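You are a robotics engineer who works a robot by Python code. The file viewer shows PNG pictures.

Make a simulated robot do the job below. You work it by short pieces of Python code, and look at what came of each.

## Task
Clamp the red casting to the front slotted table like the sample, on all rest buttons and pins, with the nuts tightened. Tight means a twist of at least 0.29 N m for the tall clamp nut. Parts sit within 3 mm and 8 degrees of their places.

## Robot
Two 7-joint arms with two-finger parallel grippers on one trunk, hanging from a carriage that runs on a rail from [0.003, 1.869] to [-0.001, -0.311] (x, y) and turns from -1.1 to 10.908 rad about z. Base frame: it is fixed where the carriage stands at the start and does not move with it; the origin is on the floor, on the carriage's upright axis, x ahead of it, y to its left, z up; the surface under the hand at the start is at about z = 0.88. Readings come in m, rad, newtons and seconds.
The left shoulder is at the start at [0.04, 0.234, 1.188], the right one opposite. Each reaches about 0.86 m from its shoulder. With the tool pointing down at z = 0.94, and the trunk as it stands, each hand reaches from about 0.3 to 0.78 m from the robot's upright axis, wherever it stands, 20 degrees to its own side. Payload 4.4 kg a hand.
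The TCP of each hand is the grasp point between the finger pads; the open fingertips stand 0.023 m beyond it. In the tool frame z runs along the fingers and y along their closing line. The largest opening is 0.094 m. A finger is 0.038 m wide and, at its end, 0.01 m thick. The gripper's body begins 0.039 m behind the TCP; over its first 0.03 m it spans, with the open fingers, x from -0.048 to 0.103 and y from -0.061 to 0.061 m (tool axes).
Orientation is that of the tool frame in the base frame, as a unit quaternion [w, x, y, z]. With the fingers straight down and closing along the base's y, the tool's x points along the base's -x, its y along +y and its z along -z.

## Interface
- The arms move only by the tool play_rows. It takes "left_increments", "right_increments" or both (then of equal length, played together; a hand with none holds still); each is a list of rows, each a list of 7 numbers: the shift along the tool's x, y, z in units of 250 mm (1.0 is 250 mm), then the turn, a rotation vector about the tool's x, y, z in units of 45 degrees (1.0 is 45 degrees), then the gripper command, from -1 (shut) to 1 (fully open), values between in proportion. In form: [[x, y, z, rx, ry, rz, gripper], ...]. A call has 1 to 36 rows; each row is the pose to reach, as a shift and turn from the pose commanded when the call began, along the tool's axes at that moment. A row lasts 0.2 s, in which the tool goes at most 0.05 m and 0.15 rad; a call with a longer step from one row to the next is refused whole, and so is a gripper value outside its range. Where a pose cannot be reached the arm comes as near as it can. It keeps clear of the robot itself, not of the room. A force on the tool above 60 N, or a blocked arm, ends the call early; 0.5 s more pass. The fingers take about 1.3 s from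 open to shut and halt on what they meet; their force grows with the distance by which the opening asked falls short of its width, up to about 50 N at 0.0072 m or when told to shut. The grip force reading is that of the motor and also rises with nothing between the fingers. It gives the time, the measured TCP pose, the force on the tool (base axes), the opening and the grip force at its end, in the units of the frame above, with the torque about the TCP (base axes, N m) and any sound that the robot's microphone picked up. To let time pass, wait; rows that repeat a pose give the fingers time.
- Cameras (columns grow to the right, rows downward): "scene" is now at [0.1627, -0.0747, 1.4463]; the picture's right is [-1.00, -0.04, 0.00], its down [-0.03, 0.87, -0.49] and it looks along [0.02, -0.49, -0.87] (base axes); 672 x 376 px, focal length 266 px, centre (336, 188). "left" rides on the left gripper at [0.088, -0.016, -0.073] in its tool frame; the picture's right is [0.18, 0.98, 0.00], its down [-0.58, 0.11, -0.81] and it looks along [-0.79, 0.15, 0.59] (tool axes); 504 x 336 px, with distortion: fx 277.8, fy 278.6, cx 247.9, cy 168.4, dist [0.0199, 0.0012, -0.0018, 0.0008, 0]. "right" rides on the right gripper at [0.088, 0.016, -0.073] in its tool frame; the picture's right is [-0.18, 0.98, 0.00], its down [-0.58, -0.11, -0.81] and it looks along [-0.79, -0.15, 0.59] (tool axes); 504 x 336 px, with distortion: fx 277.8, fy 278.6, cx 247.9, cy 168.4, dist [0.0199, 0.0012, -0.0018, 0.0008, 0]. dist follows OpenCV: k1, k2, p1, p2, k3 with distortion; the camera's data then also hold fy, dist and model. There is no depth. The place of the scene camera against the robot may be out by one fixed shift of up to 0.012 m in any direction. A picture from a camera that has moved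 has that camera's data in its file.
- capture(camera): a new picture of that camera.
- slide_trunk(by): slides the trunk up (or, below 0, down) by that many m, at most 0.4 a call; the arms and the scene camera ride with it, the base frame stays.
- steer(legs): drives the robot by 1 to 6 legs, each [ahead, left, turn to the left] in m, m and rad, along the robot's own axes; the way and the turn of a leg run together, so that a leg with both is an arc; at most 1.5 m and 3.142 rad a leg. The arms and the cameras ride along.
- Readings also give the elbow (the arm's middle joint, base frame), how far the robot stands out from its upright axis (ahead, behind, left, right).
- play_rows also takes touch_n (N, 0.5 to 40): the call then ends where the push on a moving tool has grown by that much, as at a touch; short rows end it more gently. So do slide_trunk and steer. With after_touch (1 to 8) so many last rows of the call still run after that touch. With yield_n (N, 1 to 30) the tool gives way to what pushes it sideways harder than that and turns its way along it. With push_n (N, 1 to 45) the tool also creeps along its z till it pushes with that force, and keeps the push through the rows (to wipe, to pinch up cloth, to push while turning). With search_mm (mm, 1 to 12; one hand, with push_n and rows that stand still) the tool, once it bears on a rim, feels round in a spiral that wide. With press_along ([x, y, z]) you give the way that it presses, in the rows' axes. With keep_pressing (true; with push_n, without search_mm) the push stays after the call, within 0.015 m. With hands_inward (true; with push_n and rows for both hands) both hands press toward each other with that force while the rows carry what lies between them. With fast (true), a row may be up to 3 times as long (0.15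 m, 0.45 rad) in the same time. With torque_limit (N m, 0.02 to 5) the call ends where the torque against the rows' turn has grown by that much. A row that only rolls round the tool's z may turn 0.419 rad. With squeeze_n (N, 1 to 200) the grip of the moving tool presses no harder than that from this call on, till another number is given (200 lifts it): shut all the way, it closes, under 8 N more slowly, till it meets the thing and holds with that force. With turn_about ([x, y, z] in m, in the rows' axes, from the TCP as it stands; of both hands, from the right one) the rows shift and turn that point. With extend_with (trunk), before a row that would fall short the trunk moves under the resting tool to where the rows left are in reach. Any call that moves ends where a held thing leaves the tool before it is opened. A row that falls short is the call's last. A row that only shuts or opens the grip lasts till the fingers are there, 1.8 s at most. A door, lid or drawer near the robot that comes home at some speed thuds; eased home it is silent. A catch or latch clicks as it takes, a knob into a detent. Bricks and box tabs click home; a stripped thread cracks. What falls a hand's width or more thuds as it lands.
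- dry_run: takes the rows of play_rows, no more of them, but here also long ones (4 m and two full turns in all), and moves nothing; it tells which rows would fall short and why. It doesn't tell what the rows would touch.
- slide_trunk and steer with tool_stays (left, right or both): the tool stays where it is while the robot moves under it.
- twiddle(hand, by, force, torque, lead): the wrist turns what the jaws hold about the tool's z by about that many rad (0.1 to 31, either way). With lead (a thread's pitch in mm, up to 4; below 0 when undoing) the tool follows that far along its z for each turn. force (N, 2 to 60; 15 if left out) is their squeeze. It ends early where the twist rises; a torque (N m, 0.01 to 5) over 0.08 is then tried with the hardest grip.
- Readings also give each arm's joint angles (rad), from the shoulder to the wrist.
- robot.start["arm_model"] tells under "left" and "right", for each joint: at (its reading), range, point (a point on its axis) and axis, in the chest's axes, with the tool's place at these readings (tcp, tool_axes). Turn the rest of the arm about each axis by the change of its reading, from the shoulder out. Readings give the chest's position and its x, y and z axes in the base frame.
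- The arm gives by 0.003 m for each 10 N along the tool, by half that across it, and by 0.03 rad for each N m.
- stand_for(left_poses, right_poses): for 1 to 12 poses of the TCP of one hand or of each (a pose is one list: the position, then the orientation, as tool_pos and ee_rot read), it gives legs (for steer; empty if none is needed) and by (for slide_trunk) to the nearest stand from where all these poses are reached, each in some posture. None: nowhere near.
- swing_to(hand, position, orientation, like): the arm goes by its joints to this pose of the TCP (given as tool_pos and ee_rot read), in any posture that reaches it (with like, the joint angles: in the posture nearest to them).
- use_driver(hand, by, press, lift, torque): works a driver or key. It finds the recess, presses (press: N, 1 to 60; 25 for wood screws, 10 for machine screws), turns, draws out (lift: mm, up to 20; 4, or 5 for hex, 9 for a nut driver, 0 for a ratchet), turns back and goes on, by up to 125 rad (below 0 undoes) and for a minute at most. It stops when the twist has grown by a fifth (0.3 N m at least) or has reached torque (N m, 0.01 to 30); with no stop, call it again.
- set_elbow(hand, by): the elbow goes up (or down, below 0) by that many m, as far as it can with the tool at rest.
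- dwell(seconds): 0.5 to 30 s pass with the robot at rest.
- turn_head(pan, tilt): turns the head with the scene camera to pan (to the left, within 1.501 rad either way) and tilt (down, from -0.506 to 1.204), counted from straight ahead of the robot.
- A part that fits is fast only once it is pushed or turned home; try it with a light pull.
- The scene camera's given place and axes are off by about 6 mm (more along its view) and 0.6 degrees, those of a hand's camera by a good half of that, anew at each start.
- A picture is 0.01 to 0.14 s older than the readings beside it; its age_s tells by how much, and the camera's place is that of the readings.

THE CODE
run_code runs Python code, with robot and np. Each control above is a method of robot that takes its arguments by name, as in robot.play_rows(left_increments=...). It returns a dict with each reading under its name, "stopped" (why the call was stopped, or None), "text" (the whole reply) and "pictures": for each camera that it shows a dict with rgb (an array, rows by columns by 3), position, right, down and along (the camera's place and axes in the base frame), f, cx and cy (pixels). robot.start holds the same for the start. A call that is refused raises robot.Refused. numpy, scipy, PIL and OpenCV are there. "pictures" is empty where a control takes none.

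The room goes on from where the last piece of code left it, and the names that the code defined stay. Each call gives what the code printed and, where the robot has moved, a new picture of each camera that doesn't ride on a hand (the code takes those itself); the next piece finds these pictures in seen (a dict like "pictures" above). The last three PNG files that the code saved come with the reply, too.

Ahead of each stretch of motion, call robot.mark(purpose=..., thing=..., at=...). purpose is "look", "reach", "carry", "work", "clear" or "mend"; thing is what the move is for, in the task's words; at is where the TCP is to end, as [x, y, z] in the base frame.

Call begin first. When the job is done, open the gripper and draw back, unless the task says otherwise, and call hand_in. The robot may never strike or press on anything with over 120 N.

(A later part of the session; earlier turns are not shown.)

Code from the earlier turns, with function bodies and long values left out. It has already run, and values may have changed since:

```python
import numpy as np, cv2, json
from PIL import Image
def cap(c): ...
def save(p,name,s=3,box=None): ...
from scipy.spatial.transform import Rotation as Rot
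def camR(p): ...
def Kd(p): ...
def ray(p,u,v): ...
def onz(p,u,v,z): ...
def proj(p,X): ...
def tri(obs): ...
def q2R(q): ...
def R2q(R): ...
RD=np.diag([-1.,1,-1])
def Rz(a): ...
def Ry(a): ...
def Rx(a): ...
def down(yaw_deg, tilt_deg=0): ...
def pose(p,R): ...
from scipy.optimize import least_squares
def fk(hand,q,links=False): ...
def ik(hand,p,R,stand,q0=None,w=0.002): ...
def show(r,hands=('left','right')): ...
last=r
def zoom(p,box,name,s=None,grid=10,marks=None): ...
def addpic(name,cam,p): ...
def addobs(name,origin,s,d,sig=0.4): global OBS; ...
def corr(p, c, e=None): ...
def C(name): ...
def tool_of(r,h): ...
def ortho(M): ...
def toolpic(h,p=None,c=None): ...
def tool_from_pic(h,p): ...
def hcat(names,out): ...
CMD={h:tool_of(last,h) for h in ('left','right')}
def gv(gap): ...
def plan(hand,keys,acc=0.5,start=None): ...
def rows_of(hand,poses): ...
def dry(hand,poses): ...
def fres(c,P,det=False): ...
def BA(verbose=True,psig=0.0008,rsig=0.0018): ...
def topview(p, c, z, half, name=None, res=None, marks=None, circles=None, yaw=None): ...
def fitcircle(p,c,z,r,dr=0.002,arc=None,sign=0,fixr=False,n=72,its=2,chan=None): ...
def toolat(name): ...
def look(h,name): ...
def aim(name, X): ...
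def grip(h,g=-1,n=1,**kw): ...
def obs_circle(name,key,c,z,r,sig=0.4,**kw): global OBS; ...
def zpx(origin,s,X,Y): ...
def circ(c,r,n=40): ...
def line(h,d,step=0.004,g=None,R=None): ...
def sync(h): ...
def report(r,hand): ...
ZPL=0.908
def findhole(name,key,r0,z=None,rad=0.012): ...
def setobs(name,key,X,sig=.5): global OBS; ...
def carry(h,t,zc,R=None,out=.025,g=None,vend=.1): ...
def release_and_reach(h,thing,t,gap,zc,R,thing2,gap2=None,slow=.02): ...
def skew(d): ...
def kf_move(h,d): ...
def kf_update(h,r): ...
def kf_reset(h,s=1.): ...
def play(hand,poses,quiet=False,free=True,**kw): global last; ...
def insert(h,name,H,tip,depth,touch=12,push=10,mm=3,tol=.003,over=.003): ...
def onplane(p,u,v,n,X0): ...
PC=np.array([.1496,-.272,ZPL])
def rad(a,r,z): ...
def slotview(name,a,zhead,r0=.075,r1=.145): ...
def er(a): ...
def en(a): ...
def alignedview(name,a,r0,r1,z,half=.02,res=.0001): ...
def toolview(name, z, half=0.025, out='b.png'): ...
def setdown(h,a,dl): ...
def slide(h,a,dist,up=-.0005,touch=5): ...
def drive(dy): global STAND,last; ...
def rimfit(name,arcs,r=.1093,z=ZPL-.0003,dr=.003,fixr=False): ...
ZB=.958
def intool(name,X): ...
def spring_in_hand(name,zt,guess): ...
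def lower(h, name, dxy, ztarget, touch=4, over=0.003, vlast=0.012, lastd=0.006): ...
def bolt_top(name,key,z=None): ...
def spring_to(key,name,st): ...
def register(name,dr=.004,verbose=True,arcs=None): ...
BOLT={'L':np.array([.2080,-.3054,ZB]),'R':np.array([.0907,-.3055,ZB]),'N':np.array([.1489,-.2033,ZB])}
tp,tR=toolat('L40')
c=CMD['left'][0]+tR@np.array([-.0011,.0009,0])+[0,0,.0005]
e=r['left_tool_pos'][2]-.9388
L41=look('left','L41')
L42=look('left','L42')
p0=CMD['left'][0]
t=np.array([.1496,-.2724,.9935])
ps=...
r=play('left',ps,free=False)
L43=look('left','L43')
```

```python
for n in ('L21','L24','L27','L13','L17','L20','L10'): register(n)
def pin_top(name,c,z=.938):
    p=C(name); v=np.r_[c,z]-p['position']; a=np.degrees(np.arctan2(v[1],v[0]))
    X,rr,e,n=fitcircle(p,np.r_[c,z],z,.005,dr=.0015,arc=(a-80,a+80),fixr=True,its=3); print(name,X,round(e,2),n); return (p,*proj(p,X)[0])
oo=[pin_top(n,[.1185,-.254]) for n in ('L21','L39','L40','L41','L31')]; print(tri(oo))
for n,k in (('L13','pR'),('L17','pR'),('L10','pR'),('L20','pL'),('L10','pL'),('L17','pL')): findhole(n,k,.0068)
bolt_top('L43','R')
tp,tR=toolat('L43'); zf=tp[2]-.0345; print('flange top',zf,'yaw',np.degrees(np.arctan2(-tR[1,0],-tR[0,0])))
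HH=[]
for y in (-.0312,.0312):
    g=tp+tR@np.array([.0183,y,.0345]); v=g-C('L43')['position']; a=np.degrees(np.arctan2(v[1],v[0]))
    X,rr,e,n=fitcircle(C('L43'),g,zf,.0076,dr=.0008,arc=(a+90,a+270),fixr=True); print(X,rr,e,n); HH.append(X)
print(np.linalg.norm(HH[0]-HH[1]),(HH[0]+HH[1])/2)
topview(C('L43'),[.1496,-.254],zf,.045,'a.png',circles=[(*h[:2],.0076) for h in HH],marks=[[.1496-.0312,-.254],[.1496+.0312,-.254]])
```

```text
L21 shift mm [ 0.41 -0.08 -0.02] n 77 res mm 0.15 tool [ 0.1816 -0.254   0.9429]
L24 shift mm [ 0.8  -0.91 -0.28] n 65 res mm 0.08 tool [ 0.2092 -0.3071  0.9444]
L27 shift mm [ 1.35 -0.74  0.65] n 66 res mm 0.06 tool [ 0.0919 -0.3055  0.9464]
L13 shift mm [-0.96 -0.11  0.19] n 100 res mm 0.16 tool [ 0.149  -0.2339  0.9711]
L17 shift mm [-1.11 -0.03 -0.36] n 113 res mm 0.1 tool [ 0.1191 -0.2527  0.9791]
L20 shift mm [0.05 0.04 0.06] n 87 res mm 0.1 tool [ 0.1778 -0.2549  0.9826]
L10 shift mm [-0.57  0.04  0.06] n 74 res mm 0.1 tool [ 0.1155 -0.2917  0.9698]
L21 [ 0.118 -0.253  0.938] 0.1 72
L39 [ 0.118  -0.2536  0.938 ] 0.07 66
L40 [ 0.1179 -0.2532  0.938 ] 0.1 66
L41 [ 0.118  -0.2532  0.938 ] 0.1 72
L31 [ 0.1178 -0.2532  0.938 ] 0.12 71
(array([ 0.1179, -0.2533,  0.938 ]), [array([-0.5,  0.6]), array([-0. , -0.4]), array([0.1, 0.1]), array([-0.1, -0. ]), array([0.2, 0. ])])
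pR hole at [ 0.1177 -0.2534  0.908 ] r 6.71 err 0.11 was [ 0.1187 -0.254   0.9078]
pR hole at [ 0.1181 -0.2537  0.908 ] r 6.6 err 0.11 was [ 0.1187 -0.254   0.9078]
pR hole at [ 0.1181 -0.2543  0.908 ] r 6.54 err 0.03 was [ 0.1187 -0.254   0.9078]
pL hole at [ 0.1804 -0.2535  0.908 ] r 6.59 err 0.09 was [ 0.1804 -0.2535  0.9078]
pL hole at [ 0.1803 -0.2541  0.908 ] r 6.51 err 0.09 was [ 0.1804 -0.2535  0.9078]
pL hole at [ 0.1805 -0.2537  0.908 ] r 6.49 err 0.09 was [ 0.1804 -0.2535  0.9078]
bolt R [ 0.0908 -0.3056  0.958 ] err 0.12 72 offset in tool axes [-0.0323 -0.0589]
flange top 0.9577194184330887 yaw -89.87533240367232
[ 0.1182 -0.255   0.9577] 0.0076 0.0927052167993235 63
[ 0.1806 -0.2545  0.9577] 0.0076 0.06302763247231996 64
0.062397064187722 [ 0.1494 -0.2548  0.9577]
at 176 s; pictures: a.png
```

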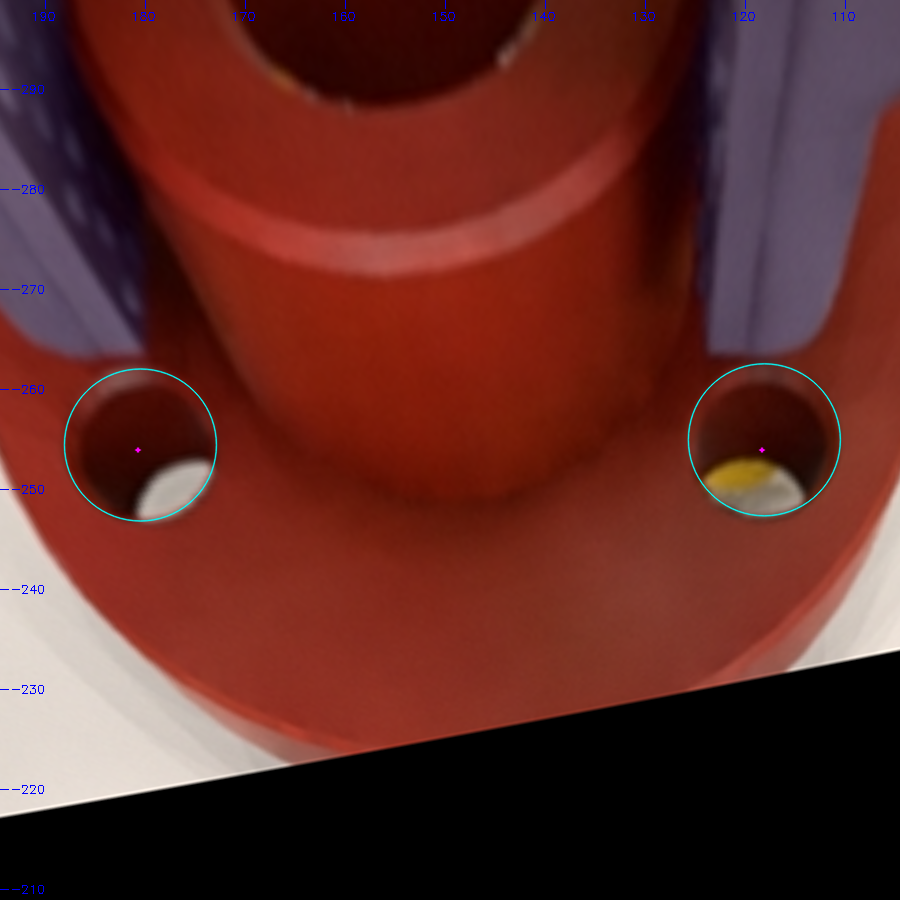

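```python
c=CMD['left'][0]+[-.0003,.0012,0]; Rn=Rz(np.radians(-.5))@CMD['left'][1]
r=play('left',plan('left',[dict(p=c-[0,0,.003],R=Rn,v=.012,r=0),dict(p=c-[0,0,.022],v=.018,r=0),dict(p=c-[0,0,.033],v=.01)]),touch_n=13,free=False)
L44=look('left','L44'); register('L44'); zoom(L44,(0,0,504,240),'a.png',s=3)
```

```text
left t 180.0 stop: stopped in row 13 (left hand): the force on the tool changed by as much as was asked; the commanded pose now lies on the row's line, as far along as the tool got | pos [ 0.1489 -0.2717  0.9658] meas-cmd mm [-0.4 -0.5  0. ] rot mrad [-1.4 -1.4  3.1] | F [0.3, 1.1, -7.2] T [-0.03, 0.0, 0.01] gap 0.0478 grip 50.1 j7 1.021
L44 shift mm [ 1.19 -0.36  0.24] n 83 res mm 0.11 tool [ 0.149  -0.271   0.9653]
at 180 s; pictures: scene, a.png
```

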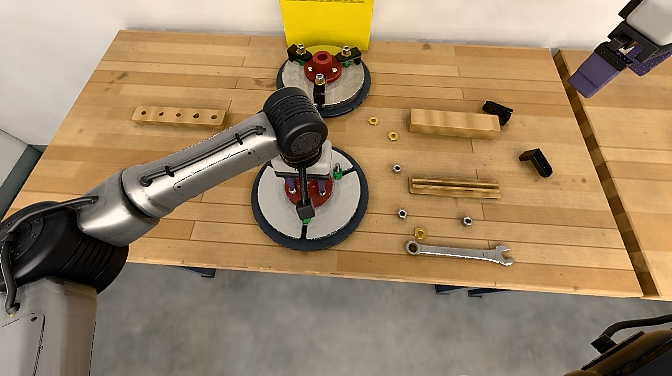

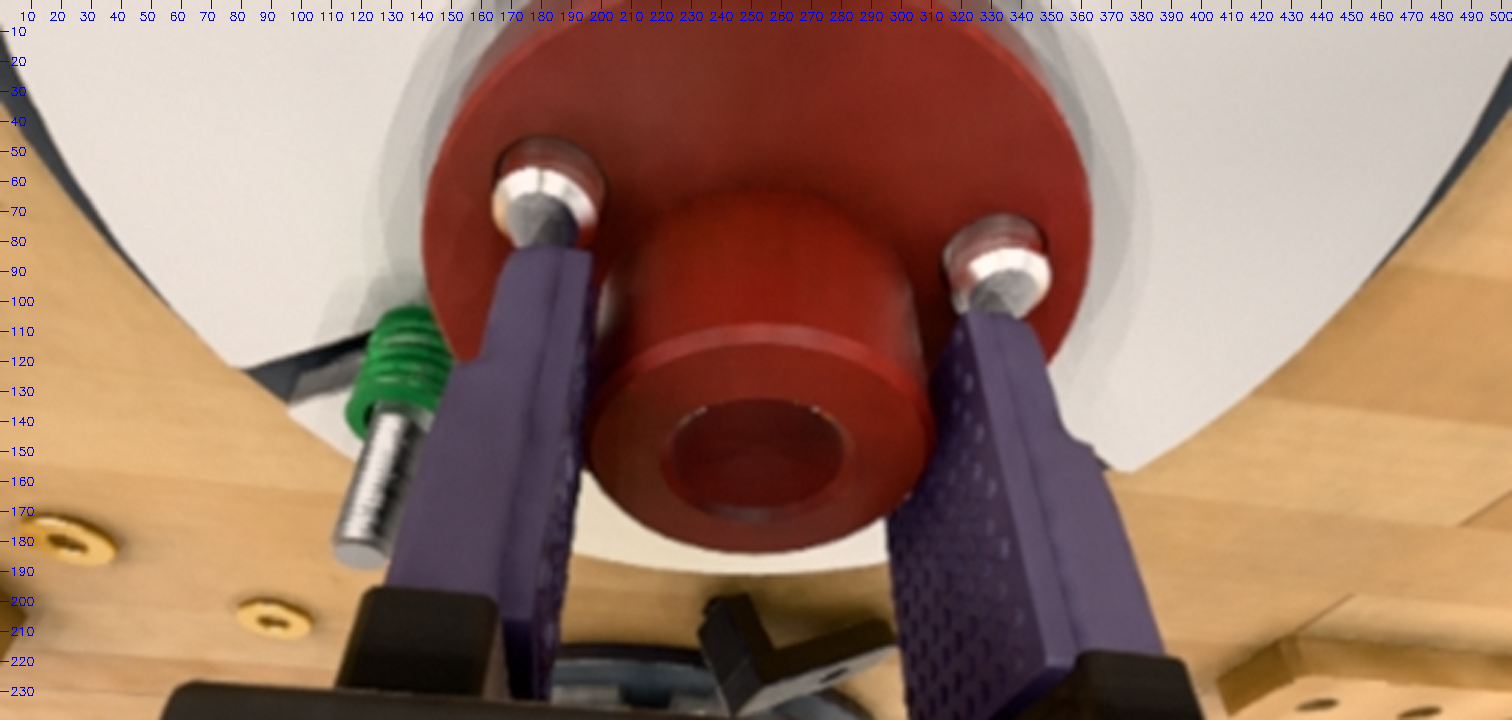

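```python
def crop3d(name,X,half,s,gamma=.5,marks=None,lines=None):
    p=C(name); u,v=proj(p,X)[0]; H,W=p['rgb'].shape[:2]
    x0=int(np.clip(u-half,0,W-2*half)); y0=int(np.clip(v-half*.75,0,H-int(1.5*half)))
    im=(255*(p['rgb'][y0:y0+int(1.5*half),x0:x0+2*half]/255.)**gamma).astype(np.uint8)
    im=cv2.resize(im,None,fx=s,fy=s,interpolation=cv2.INTER_CUBIC).copy()
    f=lambda q:(int((q[0]-x0+.5)*s*16),int((q[1]-y0+.5)*s*16))
    for a,b in (lines or []):
        A,B=proj(p,[a,b]); cv2.line(im,f(A),f(B),(0,255,255),1,cv2.LINE_AA,4)
    for m in (marks if marks is not None else []): cv2.circle(im,f(proj(p,m)[0]),20,(255,0,255),-1,cv2.LINE_AA,4)
    cv2.putText(im,'%s %d,%d s%d'%(name,x0,y0,s),(5,15),0,.5,(0,0,255),1); return im
def mosaic(ims,cols,out):
    h=max(i.shape[0] for i in ims); w=max(i.shape[1] for i in ims)
    ims=[np.pad(i,((0,h-i.shape[0]),(0,w-i.shape[1]),(0,0))) for i in ims]
    while len(ims)%cols: ims.append(ims[0]*0)
    Image.fromarray(np.concatenate([np.concatenate(ims[i:i+cols],1) for i in range(0,len(ims),cols)],0)).save(out)
register('L5')
X=[.2,-.454,.897]
mosaic([crop3d(n,X,50,7) for n in ('L5','L20','L43','L44')],2,'a.png')
mosaic([crop3d(n,X,25,14) for n in ('S4','S0')]+[crop3d(n,X,50,7) for n in ('L32','L36')],2,'b.png')
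```

```text
L5 shift mm [1.44 0.28 0.56] n 86 res mm 0.1 tool [ 0.1825 -0.2909  0.9741]
at 180 s; pictures: a.png, b.png
```

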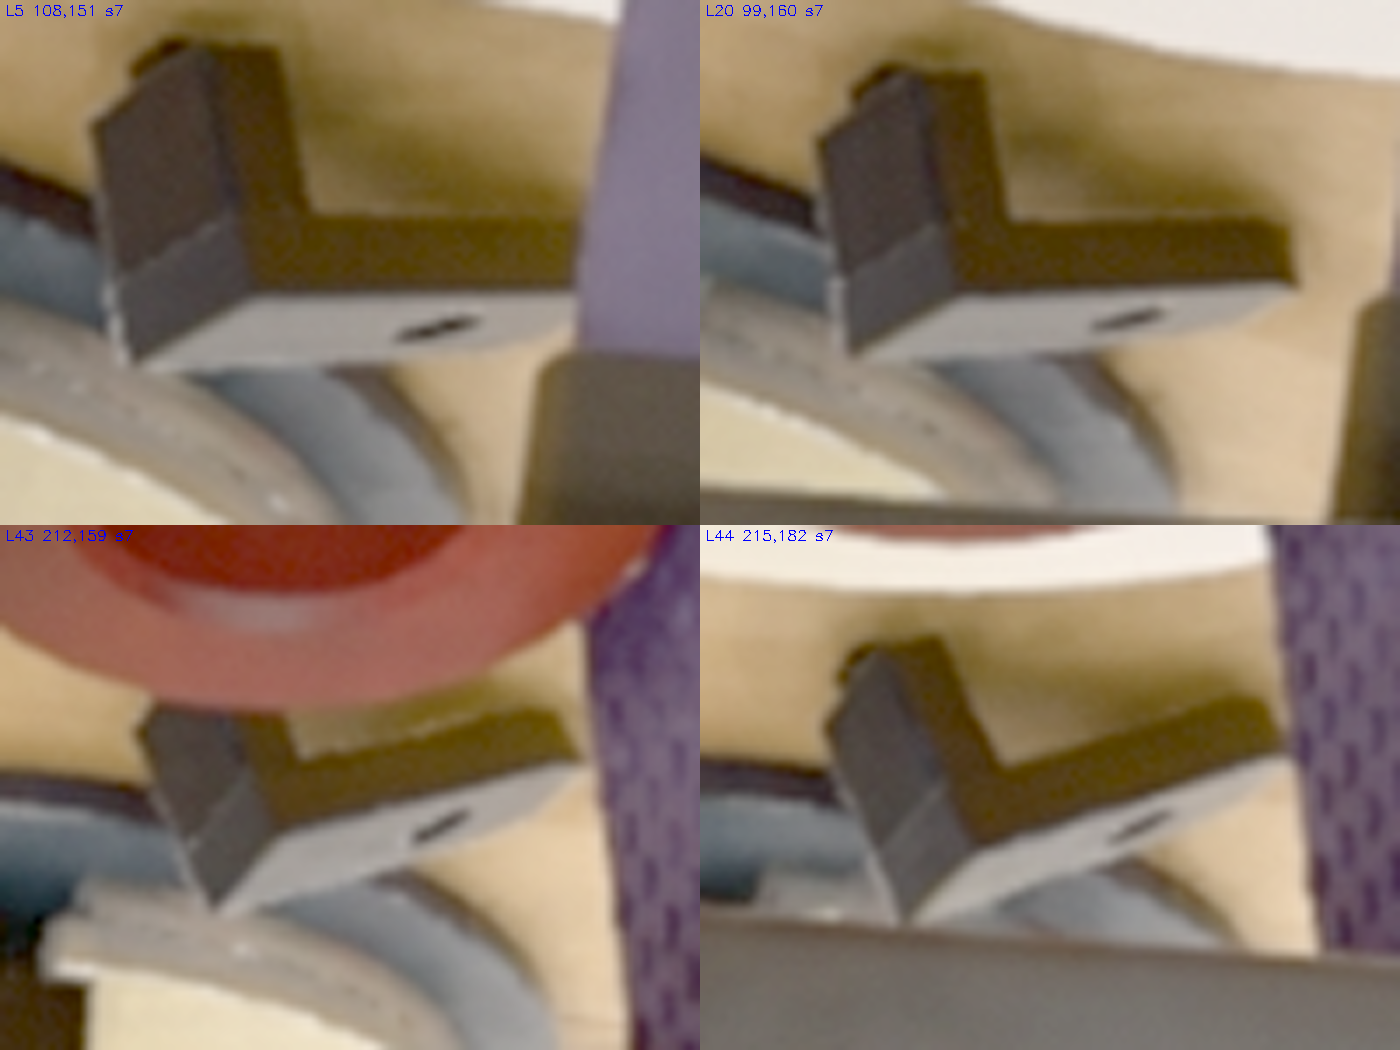

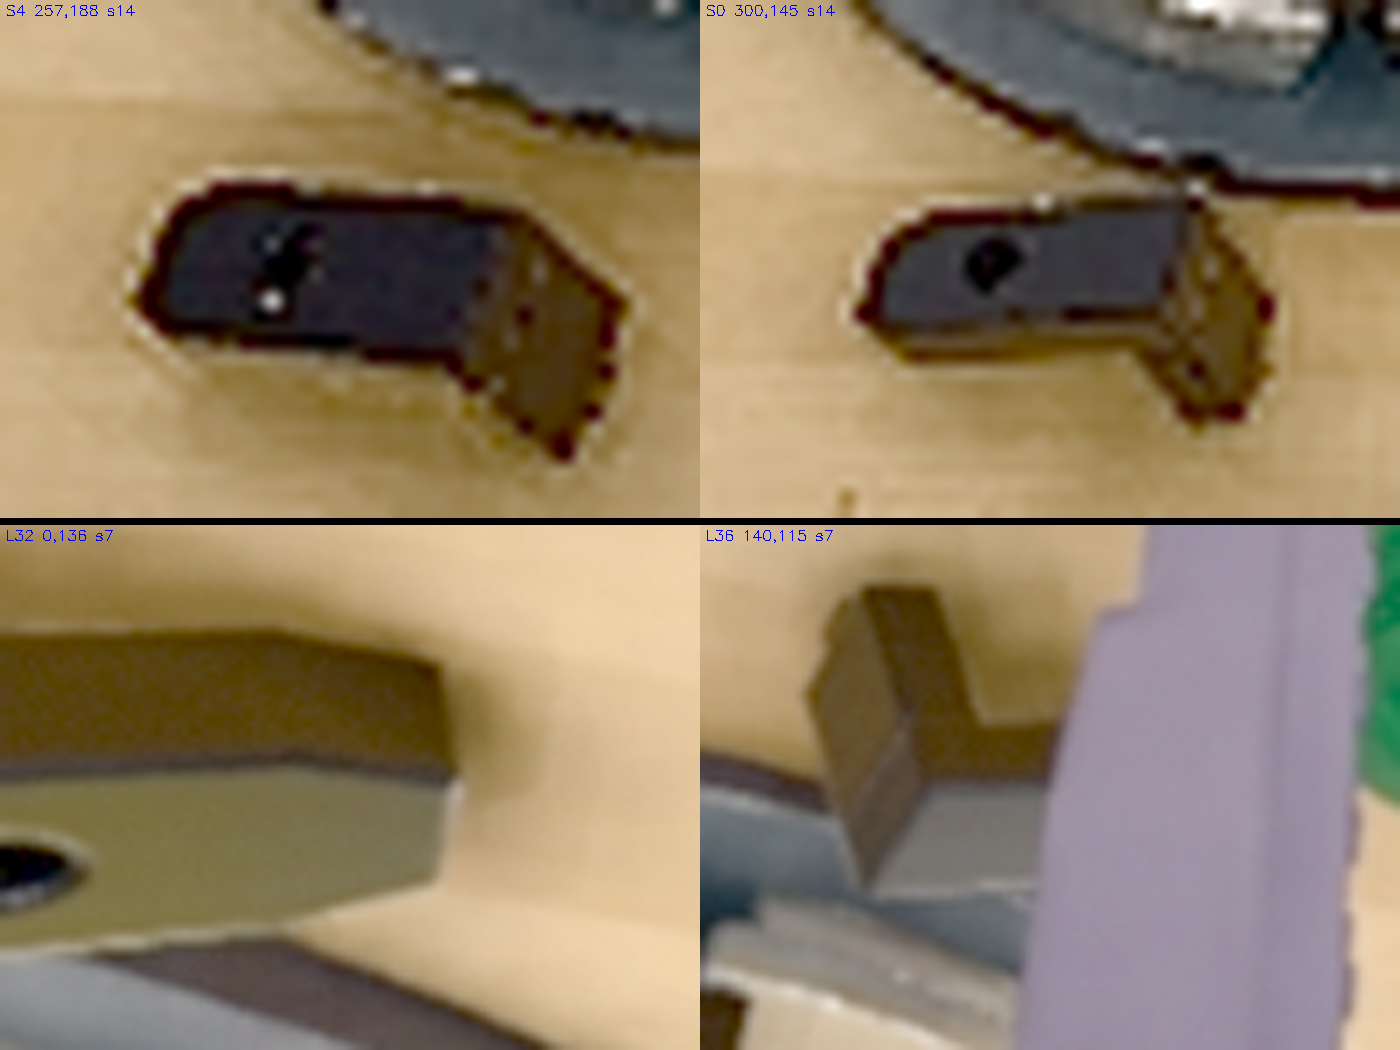

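```python
def cpts(g):
    Lt,Lh,W,T,H,Hl,Wt,Lc=g; w=W/2; d={'hole':(0,0,0)}
    for s,n in ((1,'p'),(-1,'m')):
        d.update({'tb'+n:(-Lh,s*w,0),'hb'+n:(-Lh,s*w,-T-H),'hf'+n:(-Lh+Hl,s*w,-T-H),'in'+n:(-Lh+Hl,s*w,-T),'tt'+n:(Lt,s*Wt/2,0),'bt'+n:(Lt,s*Wt/2,-T),'tc'+n:(Lt-Lc,s*w,0),'bc'+n:(Lt-Lc,s*w,-T)})
    return {k:np.array(v,float) for k,v in d.items()}
def cR(ps): return Rz(ps[3])@Ry(ps[4])@Rx(ps[5])
def cedges(g,ps):
    P={k:cR(ps)@v+ps[:3] for k,v in cpts(g).items()}; E=[]
    for n in 'pm':
        for a,b in (('tb','hb'),('hb','hf'),('hf','in'),('in','bc'),('bc','bt'),('bt','tt'),('tt','tc'),('tc','tb'),('tc','bc')): E.append((P[a+n],P[b+n]))
    for a in ('tb','hb','hf','tt','bt'): E.append((P[a+'p'],P[a+'m']))
    c=[cR(ps)@x+ps[:3] for x in circ([0,0,0],.0062,16)]
    return E+list(zip(c,c[1:]+c[:1]))
CO=[]
def cobs(L,name,o,s,d,sig=.6):
    for k,(X,Y) in d.items(): L.append((name,k,*zpx(o,s,X,Y),sig))
cobs(CO,'L5',(108,151),7,dict(tbp=(255,296),tbm=(131,364),hbp=(212,47),hbm=(92,122),hfp=(277,47),inp=(306,215),hole=(439,328)))
cobs(CO,'L20',(99,160),7,dict(tbp=(262,296),tbm=(150,358),hbp=(222,68),hbm=(118,142),hfp=(283,73),inp=(310,222),hole=(428,322),ttp=(596,286),btp=(586,228),bcp=(555,217)))
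cobs(CO,'L43',(212,159),7,dict(tbp=(280,311),tbm=(217,384),hbm=(137,208),inp=(299,236),hole=(441,301),ttp=(578,237),btp=(555,186)))
cobs(CO,'L44',(215,182),7,dict(tbp=(280,324),tbm=(205,397),hbp=(180,122),hfp=(240,112),hbm=(127,210),inp=(304,250),hole=(440,301),ttp=(584,230),btp=(561,178)))
cobs(CO,'L32',(0,136),7,dict(ttp=(458,255),ttm=(436,357),btp=(440,138),tcp=(292,236),bcp=(275,105),tcm=(285,400)),1.5)
cobs(CO,'L36',(140,115),7,dict(tbp=(228,257),tbm=(170,368),hbp=(165,62),hfp=(235,63),hbm=(106,168),inp=(279,198)))
cobs(CO,'S4',(257,188),14,dict(hole=(283,268),tbp=(460,345),tbm=(505,212),hbp=(570,462),hbm=(630,303),ttp=(138,300)),.7)
cobs(CO,'S0',(300,145),14,dict(hole=(292,264),tbp=(460,312),tbm=(492,198),hbp=(540,420),hbm=(578,300),ttp=(158,312)),.7)
ZBENCH=.8802
pn=sorted({o[0] for o in CO}); CP={n:C(n) for n in pn}
def f(x):
    g,ps=x[:8],np.r_[x[8:13],0]; P=cpts(g); R=cR(ps); res=[]
    for i,n in enumerate(pn):
        oo=[o for o in CO if o[0]==n]; e=x[13+3*i:16+3*i]
        d=proj(CP[n],[R@P[o[1]]+ps[:3]+e for o in oo])-np.array([o[2:4] for o in oo]); res+=[d.ravel()/oo[0][4],e/.0008]
    res.append([((R@P['btp']+ps[:3])[2]-ZBENCH)/.0004]); return np.concatenate(res)
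s=least_squares(f,np.r_[.028,.04,.028,.01,.022,.012,.014,.012,.215,-.455,.9,0.2,.4,np.zeros(3*len(pn))],loss='soft_l1',x_scale=1e-3)
GC=s.x[:8]; PS1=np.r_[s.x[8:13],0]; print('Lt,Lh,W,T,H,Hl,Wt,Lc',GC*1e3,PS1[:3],np.degrees(PS1[3:]),s.cost,len(s.fun))
for k in ('hfp','hbp','btp'): print(k,cR(PS1)@cpts(GC)[k]+PS1[:3])
E=cedges(GC,PS1)
mosaic([crop3d(n,X,50,7,lines=E) for n in ('L5','L20','L44')]+[crop3d('S4',X,25,14,lines=E)],2,'a.png')
```

```text
Lt,Lh,W,T,H,Hl,Wt,Lc [25.9326 37.3145 26.7355 10.4165 22.4325  9.6889 17.4646 10.0559] [ 0.2122 -0.4529  0.901 ] [-11.8584  25.6733   0.    ] 22.503114999180745 139
hfp [ 0.1767 -0.4318  0.8834]
hbp [ 0.1682 -0.43    0.8876]
btp [ 0.2325 -0.4482  0.8804]
at 180 s; pictures: a.png
```

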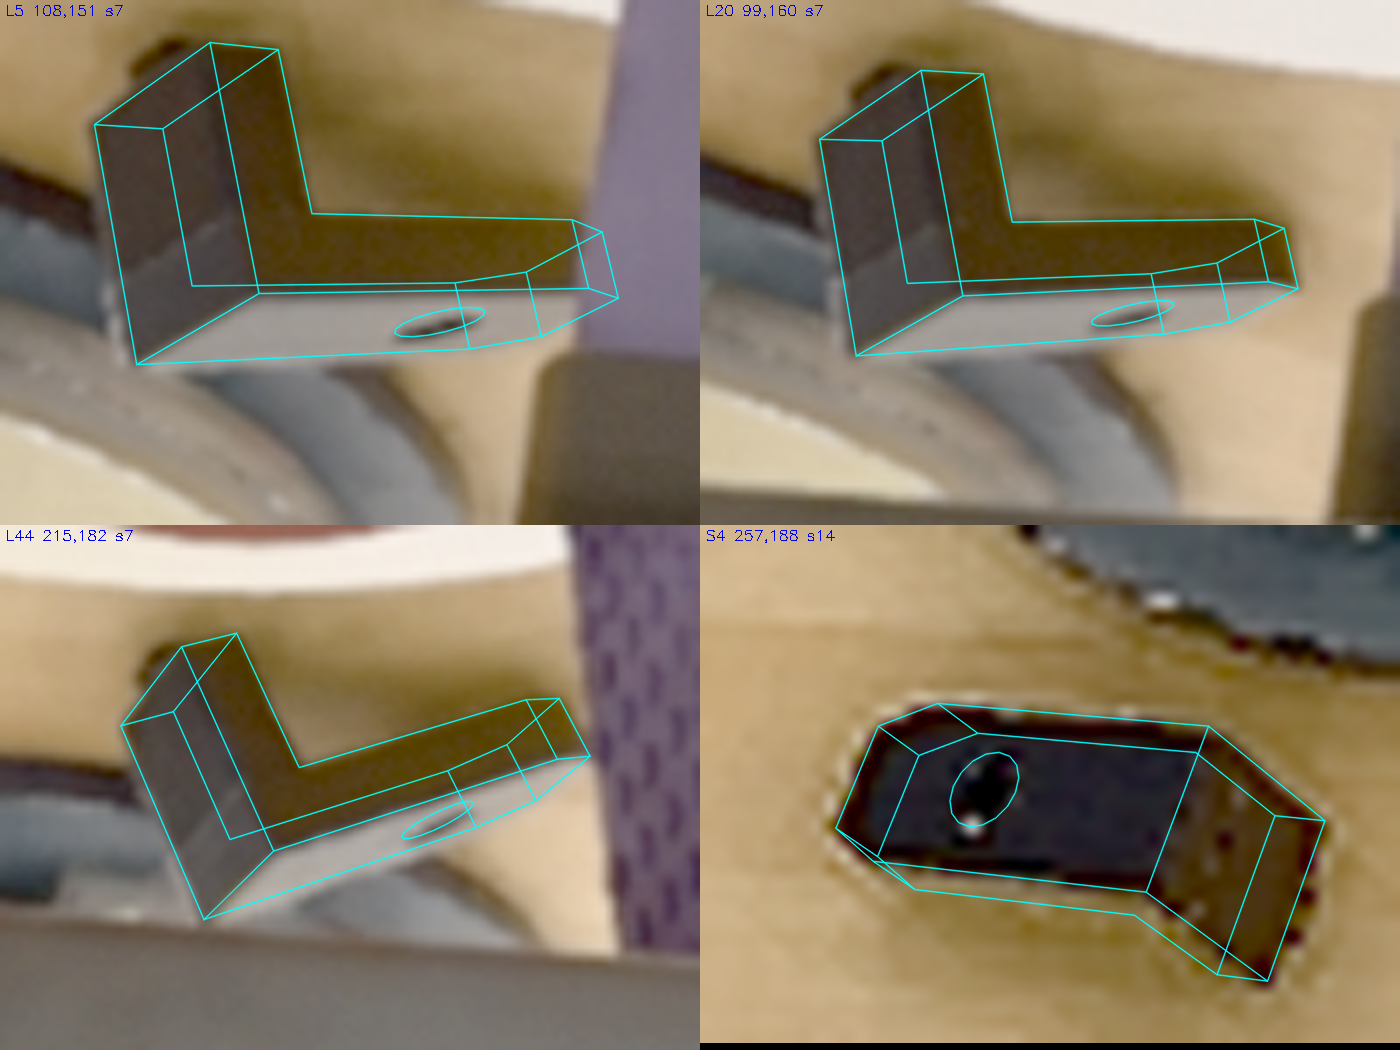

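```python
GT=np.array([-.015,0,.010])
def cgrasp(ps,back=0.): R=cR(ps); return ps[:3]+R@(GT+[0,0,back]),R@RD
pg,Rg=cgrasp(PS1); pp,_=cgrasp(PS1,.04); print(pg,pp)
for p_,y0 in ((pg,.12),(pp,.12)):
    q,e,er_,el=ik('left',p_,Rg,(y0,-1.086,1.187),q0=np.array(last['left_joint angles'])); print(np.round(q,2),round(e,4))
p0,Rc=CMD['left']
r=play('left',[(p0-[0,0,.002],Rc,-1)]*2,free=False)
robot.mark(purpose='clear',thing='red casting',at=[.1496,-.272,1.01])
grip('left',gv(.06),quiet=True,free=False)
robot.mark(purpose='reach',thing='clamp',at=[float(x) for x in pg])
ps=plan('left',[dict(p=[p0[0],p0[1],1.015],v=.12,r=.025),dict(p=[pp[0]+.015,pp[1]+.046,1.0],R=Rg,g=gv(.044))])
d=dry('left',ps); assert 'every row' in d['text']
r=play('left',ps); r=drive(-.046)
L45=look('left','L45'); print(toolat('L45')[0])
Image.fromarray(crop3d('L45',PS1[:3],110,6,lines=cedges(GC,PS1))).save('a.png')
S6=cap('scene'); addpic('S6','scene',S6)
```

```text
[ 0.2033 -0.451   0.9165] [ 0.2202 -0.4546  0.9526]
[ 1.25 -0.07 -1.27  0.77  1.57 -1.52  1.66] 0.0
[ 1.31 -0.04 -1.25  0.78  1.59 -1.57  1.66] 0.0
left t 180.4 stop: None | pos [ 0.1489 -0.2717  0.9658] meas-cmd mm [-0.4 -0.5  2. ] rot mrad [0.  0.  3.1] | F [0.8, -0.1, -4.2] T [0.05, -0.04, -0.01] gap 0.0478 grip 49.8 j7 1.023
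dry 15 every row is in reach
left t 185.7 stop: None | pos [ 0.2345 -0.409   0.9989] meas-cmd mm [-0.7 -0.4 -1.1] rot mrad [ 0.4 -0.1  1.4] | F [0.0, 0.4, 0.5] T [-0.03, -0.01, 0.02] gap 0.0449 grip 0.1 j7 1.688
stand [-0.0009  0.1229 -1.088 ] None 187.2
left t 187.2 stop: None | pos [ 0.2345 -0.4532  0.9992] meas-cmd mm [ 1.8 -0.4 -0.1] rot mrad [0.  2.  1.4] | F [1.3, 0.3, -0.3] T [0.0, 0.02, -0.01] gap 0.0449 grip 0.0 j7 1.689
right t 187.2 stop: None | pos [-0.299  -0.419   1.1621] meas-cmd mm [ 2.3 -1.4 -0.1] rot mrad [ 0.7 -0.4  4.9] | F [-0.5, 0.3, -0.6] T [-0.04, 0.05, 0.03] gap 0.0938 grip 0.1 j7 0.428
[ 0.2341 -0.4526  0.9987]
at 187 s; pictures: scene, a.png
```

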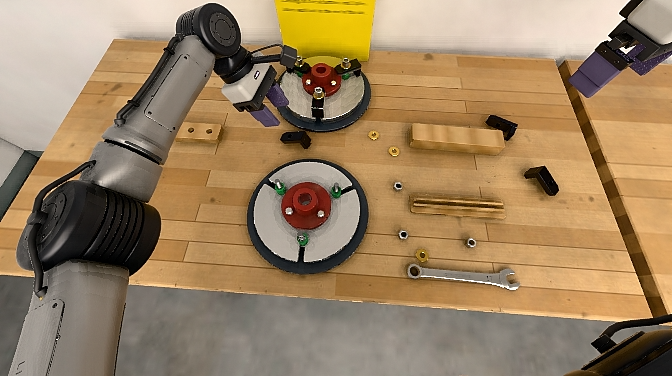

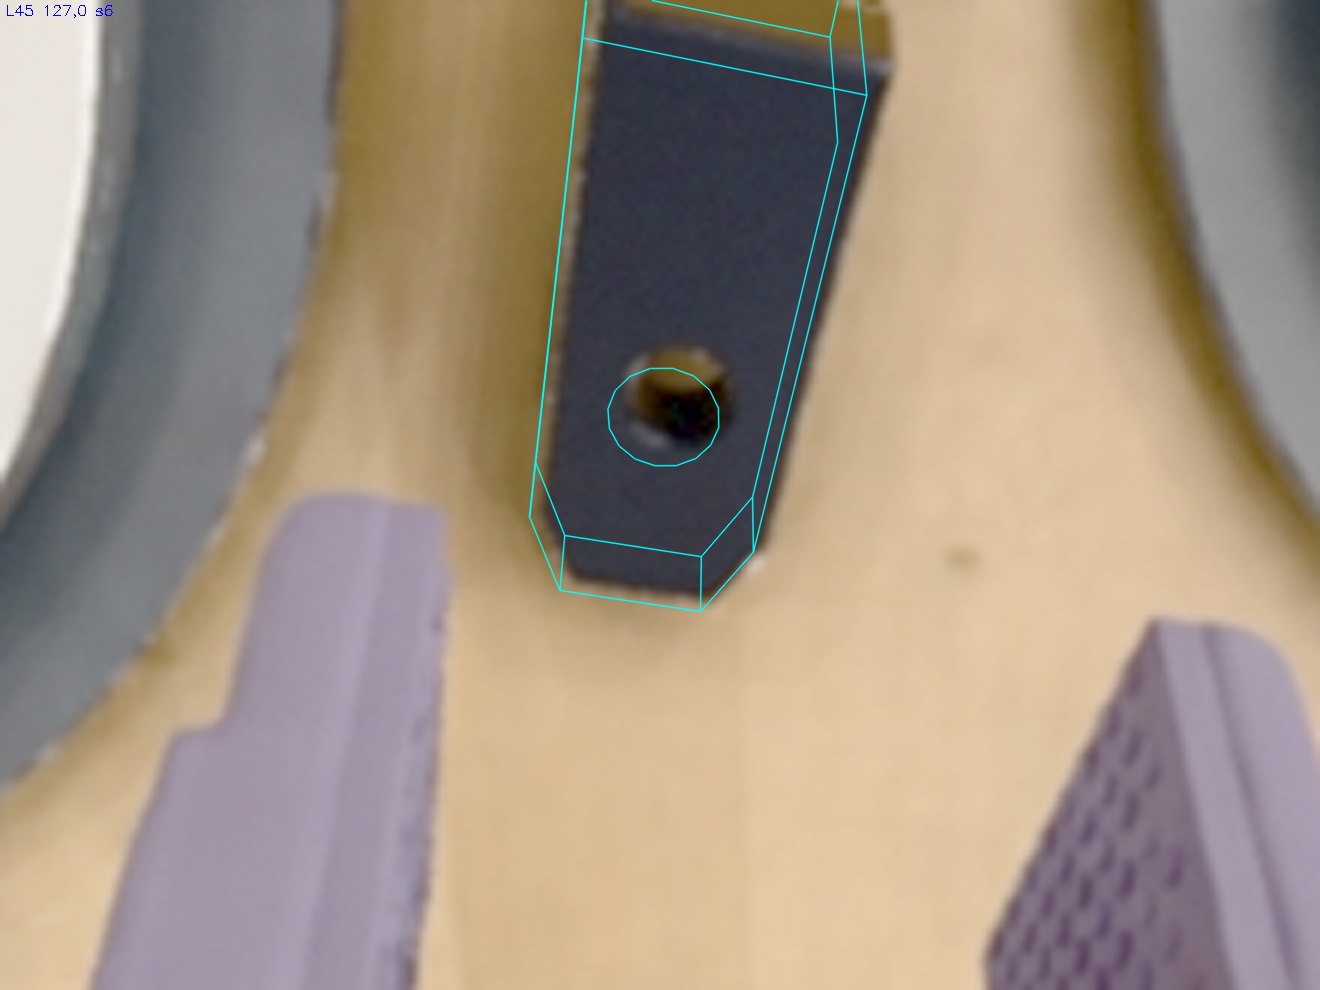

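```python
cobs(CO,'L45',(127,0),6,dict(hole=(679,397),tbm=(598,10),tbp=(893,66),ttm=(572,579),ttp=(707,598),tcm=(543,510),tcp=(770,545)),.6)
def fitclamp(CO,g0,ps0,fixg=False,fixpitch=None,esig=.0008):
    pn=sorted({o[0] for o in CO}); CP={n:C(n) for n in pn}
    def f(x):
        g,ps=(g0 if fixg else x[:8]),np.r_[x[8:13],0]; P=cpts(g); R=cR(ps); res=[(x[:8]-g0)/.01]
        for i,n in enumerate(pn):
            oo=[o for o in CO if o[0]==n]; e=x[13+3*i:16+3*i]
            d=proj(CP[n],[R@P[o[1]]+ps[:3]+e for o in oo])-np.array([o[2:4] for o in oo]); res+=[d.ravel()/oo[0][4],e/esig]
        res.append([((R@P['btp']+ps[:3])[2]-ZBENCH)/.0004])
        if fixpitch is not None: res.append([(ps[4]-fixpitch)/.003])
        return np.concatenate(res)
    s=least_squares(f,np.r_[g0,ps0[:5],np.zeros(3*len(pn))],loss='soft_l1',x_scale=1e-3)
    g=g0 if fixg else s.x[:8]; ps=np.r_[s.x[8:13],0]; print('geo',g*1e3,'pose',ps[:3],np.degrees(ps[3:]),'cost',round(s.cost,1),len(s.fun))
    return g,ps,{n:s.x[13+3*i:16+3*i] for i,n in enumerate(pn)}
GC,PS1,EE=fitclamp(CO,GC,PS1); print(EE['L45'])
ps_=PS1.copy(); ps_[:3]+=EE['L45']
pg,Rg=cgrasp(ps_); pp,_=cgrasp(ps_,.03)
r=play('left',plan('left',[dict(p=aim('L45',pp),R=Rg,v=.1,r=.01),dict(p=aim('L45',pg),v=.05)]))
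L46=look('left','L46'); print(toolat('L46')[0],pg)
Image.fromarray(crop3d('L46',PS1[:3],130,5,lines=cedges(GC,ps_))).save('a.png')
```

```text
geo [26.6273 37.1461 26.8602 10.4792 22.2205  9.6722 16.5619  9.7078] pose [ 0.2117 -0.452   0.9017] [-11.9169  25.6924   0.    ] cost 29.4 164
[-0.0016  0.0009  0.0006]
left t 189.0 stop: None | pos [ 0.2019 -0.4505  0.9201] meas-cmd mm [ 1.1 -0.9  1.7] rot mrad [0.1 1.6 0.5] | F [0.1, 0.8, 0.0] T [0.03, 0.0, 0.0] gap 0.0449 grip 0.0 j7 1.672
[ 0.2009 -0.4495  0.9195] [ 0.2011 -0.4492  0.9178]
at 189 s; pictures: scene, a.png
```

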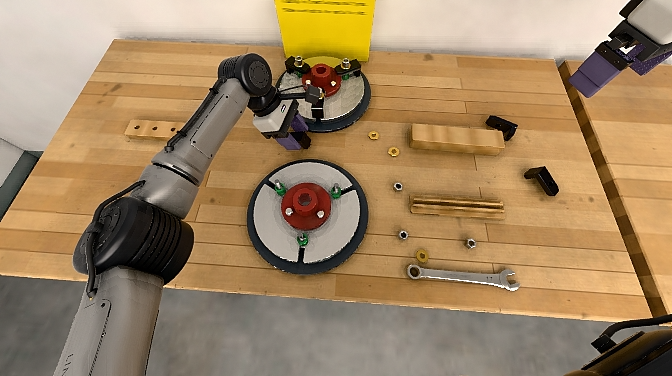

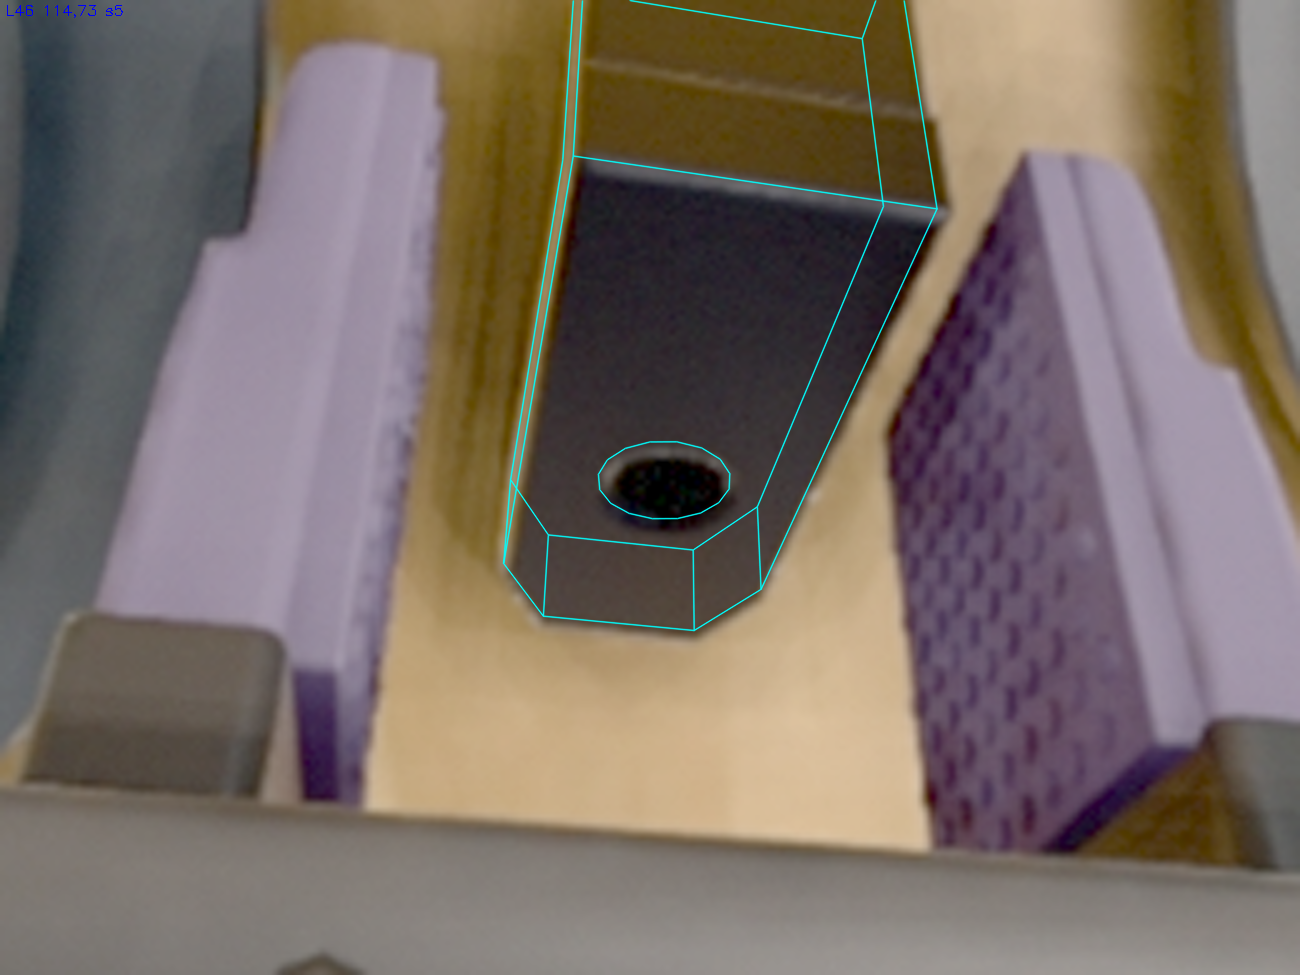

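```python
r=grip('left',free=False); assert 0.023<r['left_finger_gap']<0.03
hole_t=np.array([-.0157,.0003,.0112])
def clamp_carry(h,key,yaw,hole_t,spin=None):
    Rn=down(yaw); t=BOLT[key]+[0,0,.007+.0105]-Rn@hole_t; p0=CMD[h][0]
    robot.mark(purpose='carry',thing='clamp',at=[float(t[0]),float(t[1]),.952])
    ps=plan(h,[dict(p=[p0[0],p0[1],1.035],v=.15,r=.045),dict(p=[t[0],t[1],1.035],R=Rn,r=.022),dict(p=t,v=.06)])
    d=dry(h,ps); assert 'every row' in d['text']
    return play(h,ps)
r=clamp_carry('left','N',-90,hole_t)
L47=look('left','L47'); register('L47'); zoom(L47,(0,0,504,240),'b.png',s=3)
def handpose(name,hole_t):
    tp,tR=toolat(name); e=Rot.from_matrix(tR@RD).as_euler('ZYX'); return np.r_[tp+tR@hole_t,e]
Image.fromarray(crop3d('L47',toolat('L47')[0]-[0,0,.025],100,7,lines=cedges(GC,handpose('L47',hole_t)))).save('a.png')
```

```text
left t 190.0 stop: None | pos [ 0.2029 -0.4503  0.9199] meas-cmd mm [ 1.7 -0.3  1. ] rot mrad [0.2 1.3 0.3] | F [0.3, -0.6, 0.6] T [-0.04, 0.0, 0.0] gap 0.0276 grip 50.0 j7 1.672
  + left_mean force [0.06, 0.1, 0.17]
dry 20 every row is in reach
left t 194.4 stop: None | pos [ 0.1491 -0.1881  0.986 ] meas-cmd mm [ 0.5 -0.5 -0.7] rot mrad [-1.4 -1.4  2.8] | F [-0.8, 0.0, -1.7] T [0.01, 0.02, -0.02] gap 0.0276 grip 50.0 j7 1.372
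L47 shift mm [-0.1  -1.9   0.54] n 124 res mm 0.08 tool [ 0.1486 -0.1877  0.9861]
at 194 s; pictures: scene, b.png, a.png
```

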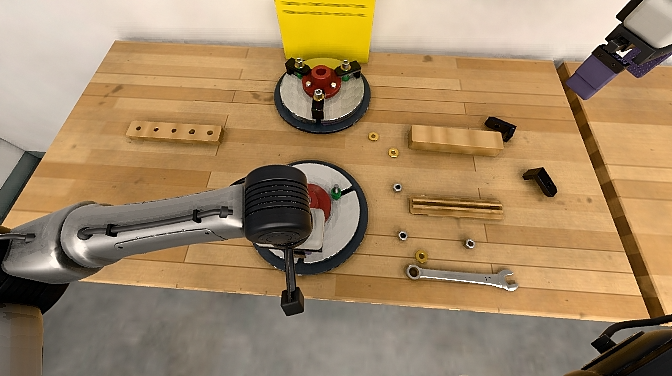

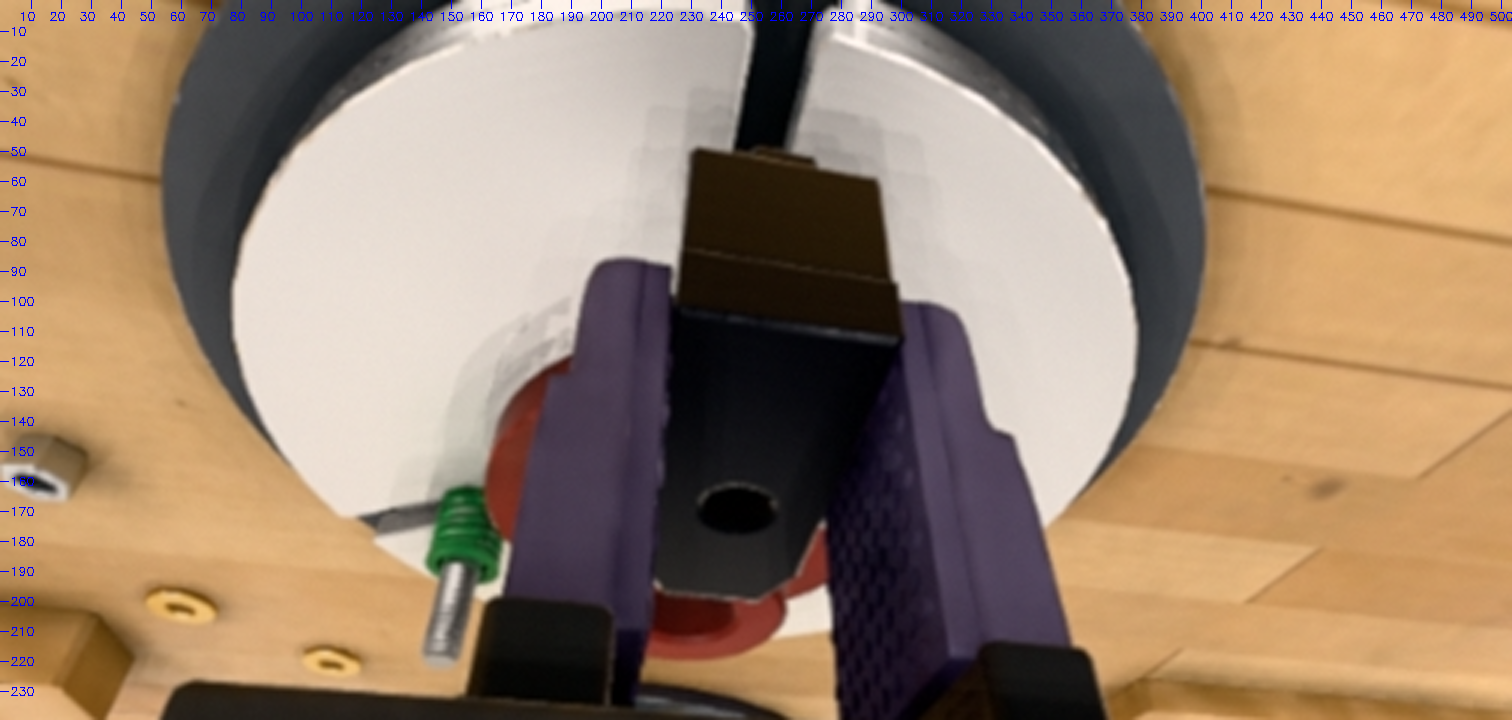

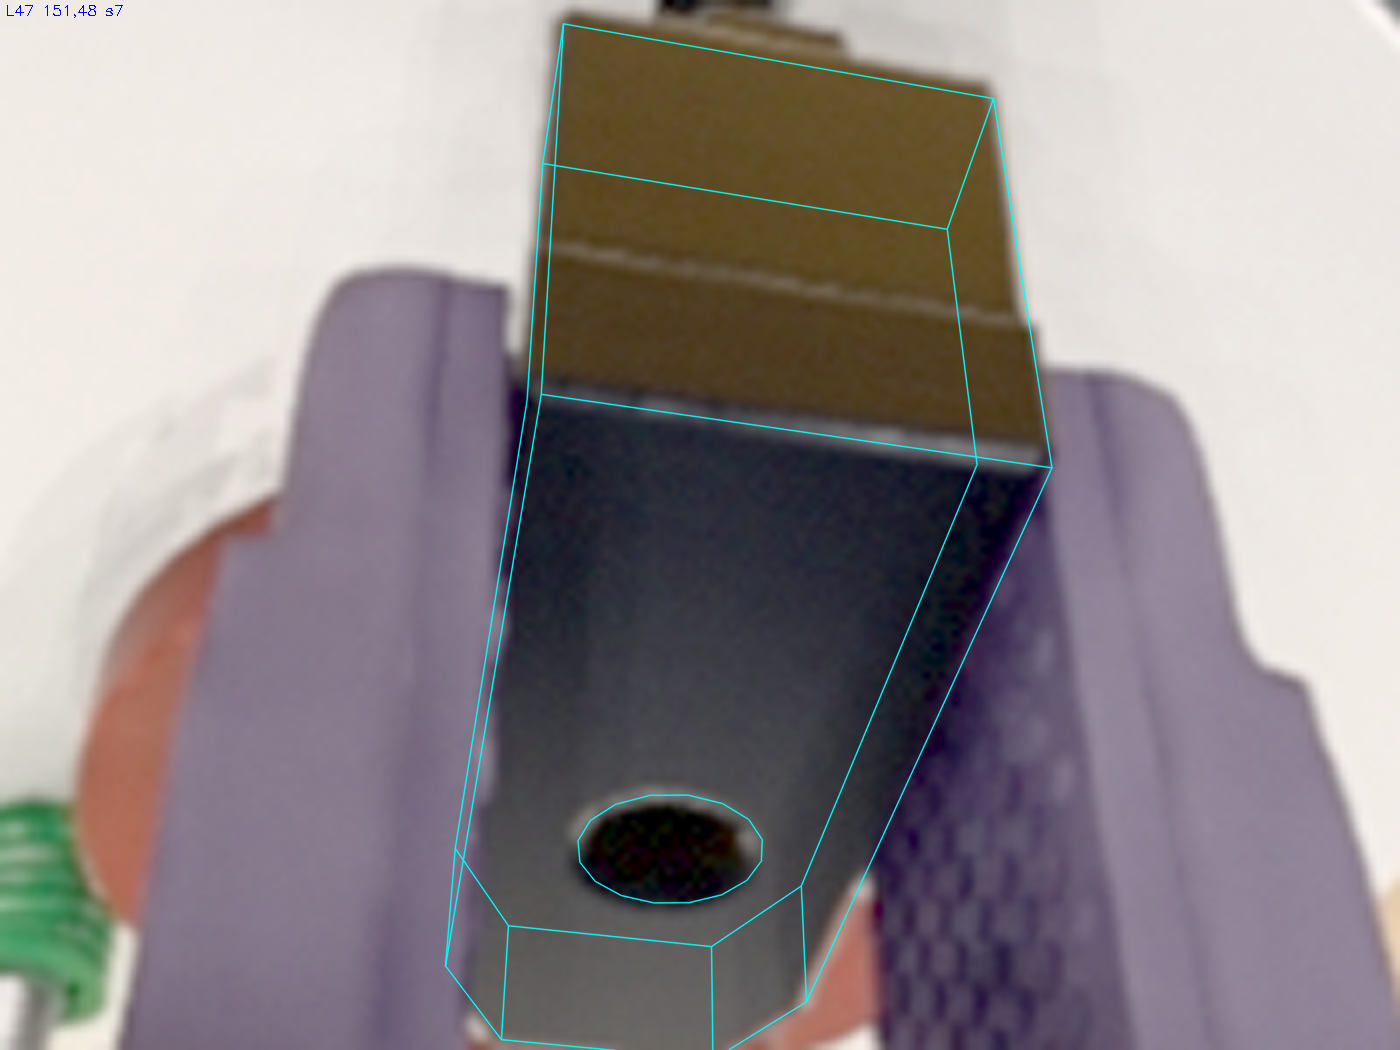

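```python
def tongueview(name,a,hole_t):
    tp,tR=toolat(name); H=tp+tR@hole_t; print('hole r,l',(H-PC)@er(a),(H-PC)@en(a),'z',H[2],'yaw',np.degrees(np.arctan2(-tR[1,0],-tR[0,0])))
    im=np.concatenate([alignedview(name,a,.075,.125,ZPL-.0007),alignedview(name,a,.075,.125,H[2]-.0365),alignedview(name,a,.045,.095,H[2])],1)
    Image.fromarray(im).resize((im.shape[1]*4//3,im.shape[0]*4//3),Image.BICUBIC).save('b.png')
tongueview('L47',90,np.array([-.0157,0,.0112])); bolt_top('L47','R')
```

```text
hole r,l 0.06857788647320529 0.000948135339712089 z 0.9748746317971023 yaw -89.79587971561656
bolt R [ 0.0908 -0.3056  0.958 ] err 0.3 71 offset in tool axes [-0.1176 -0.0582]
at 194 s; pictures: b.png
```

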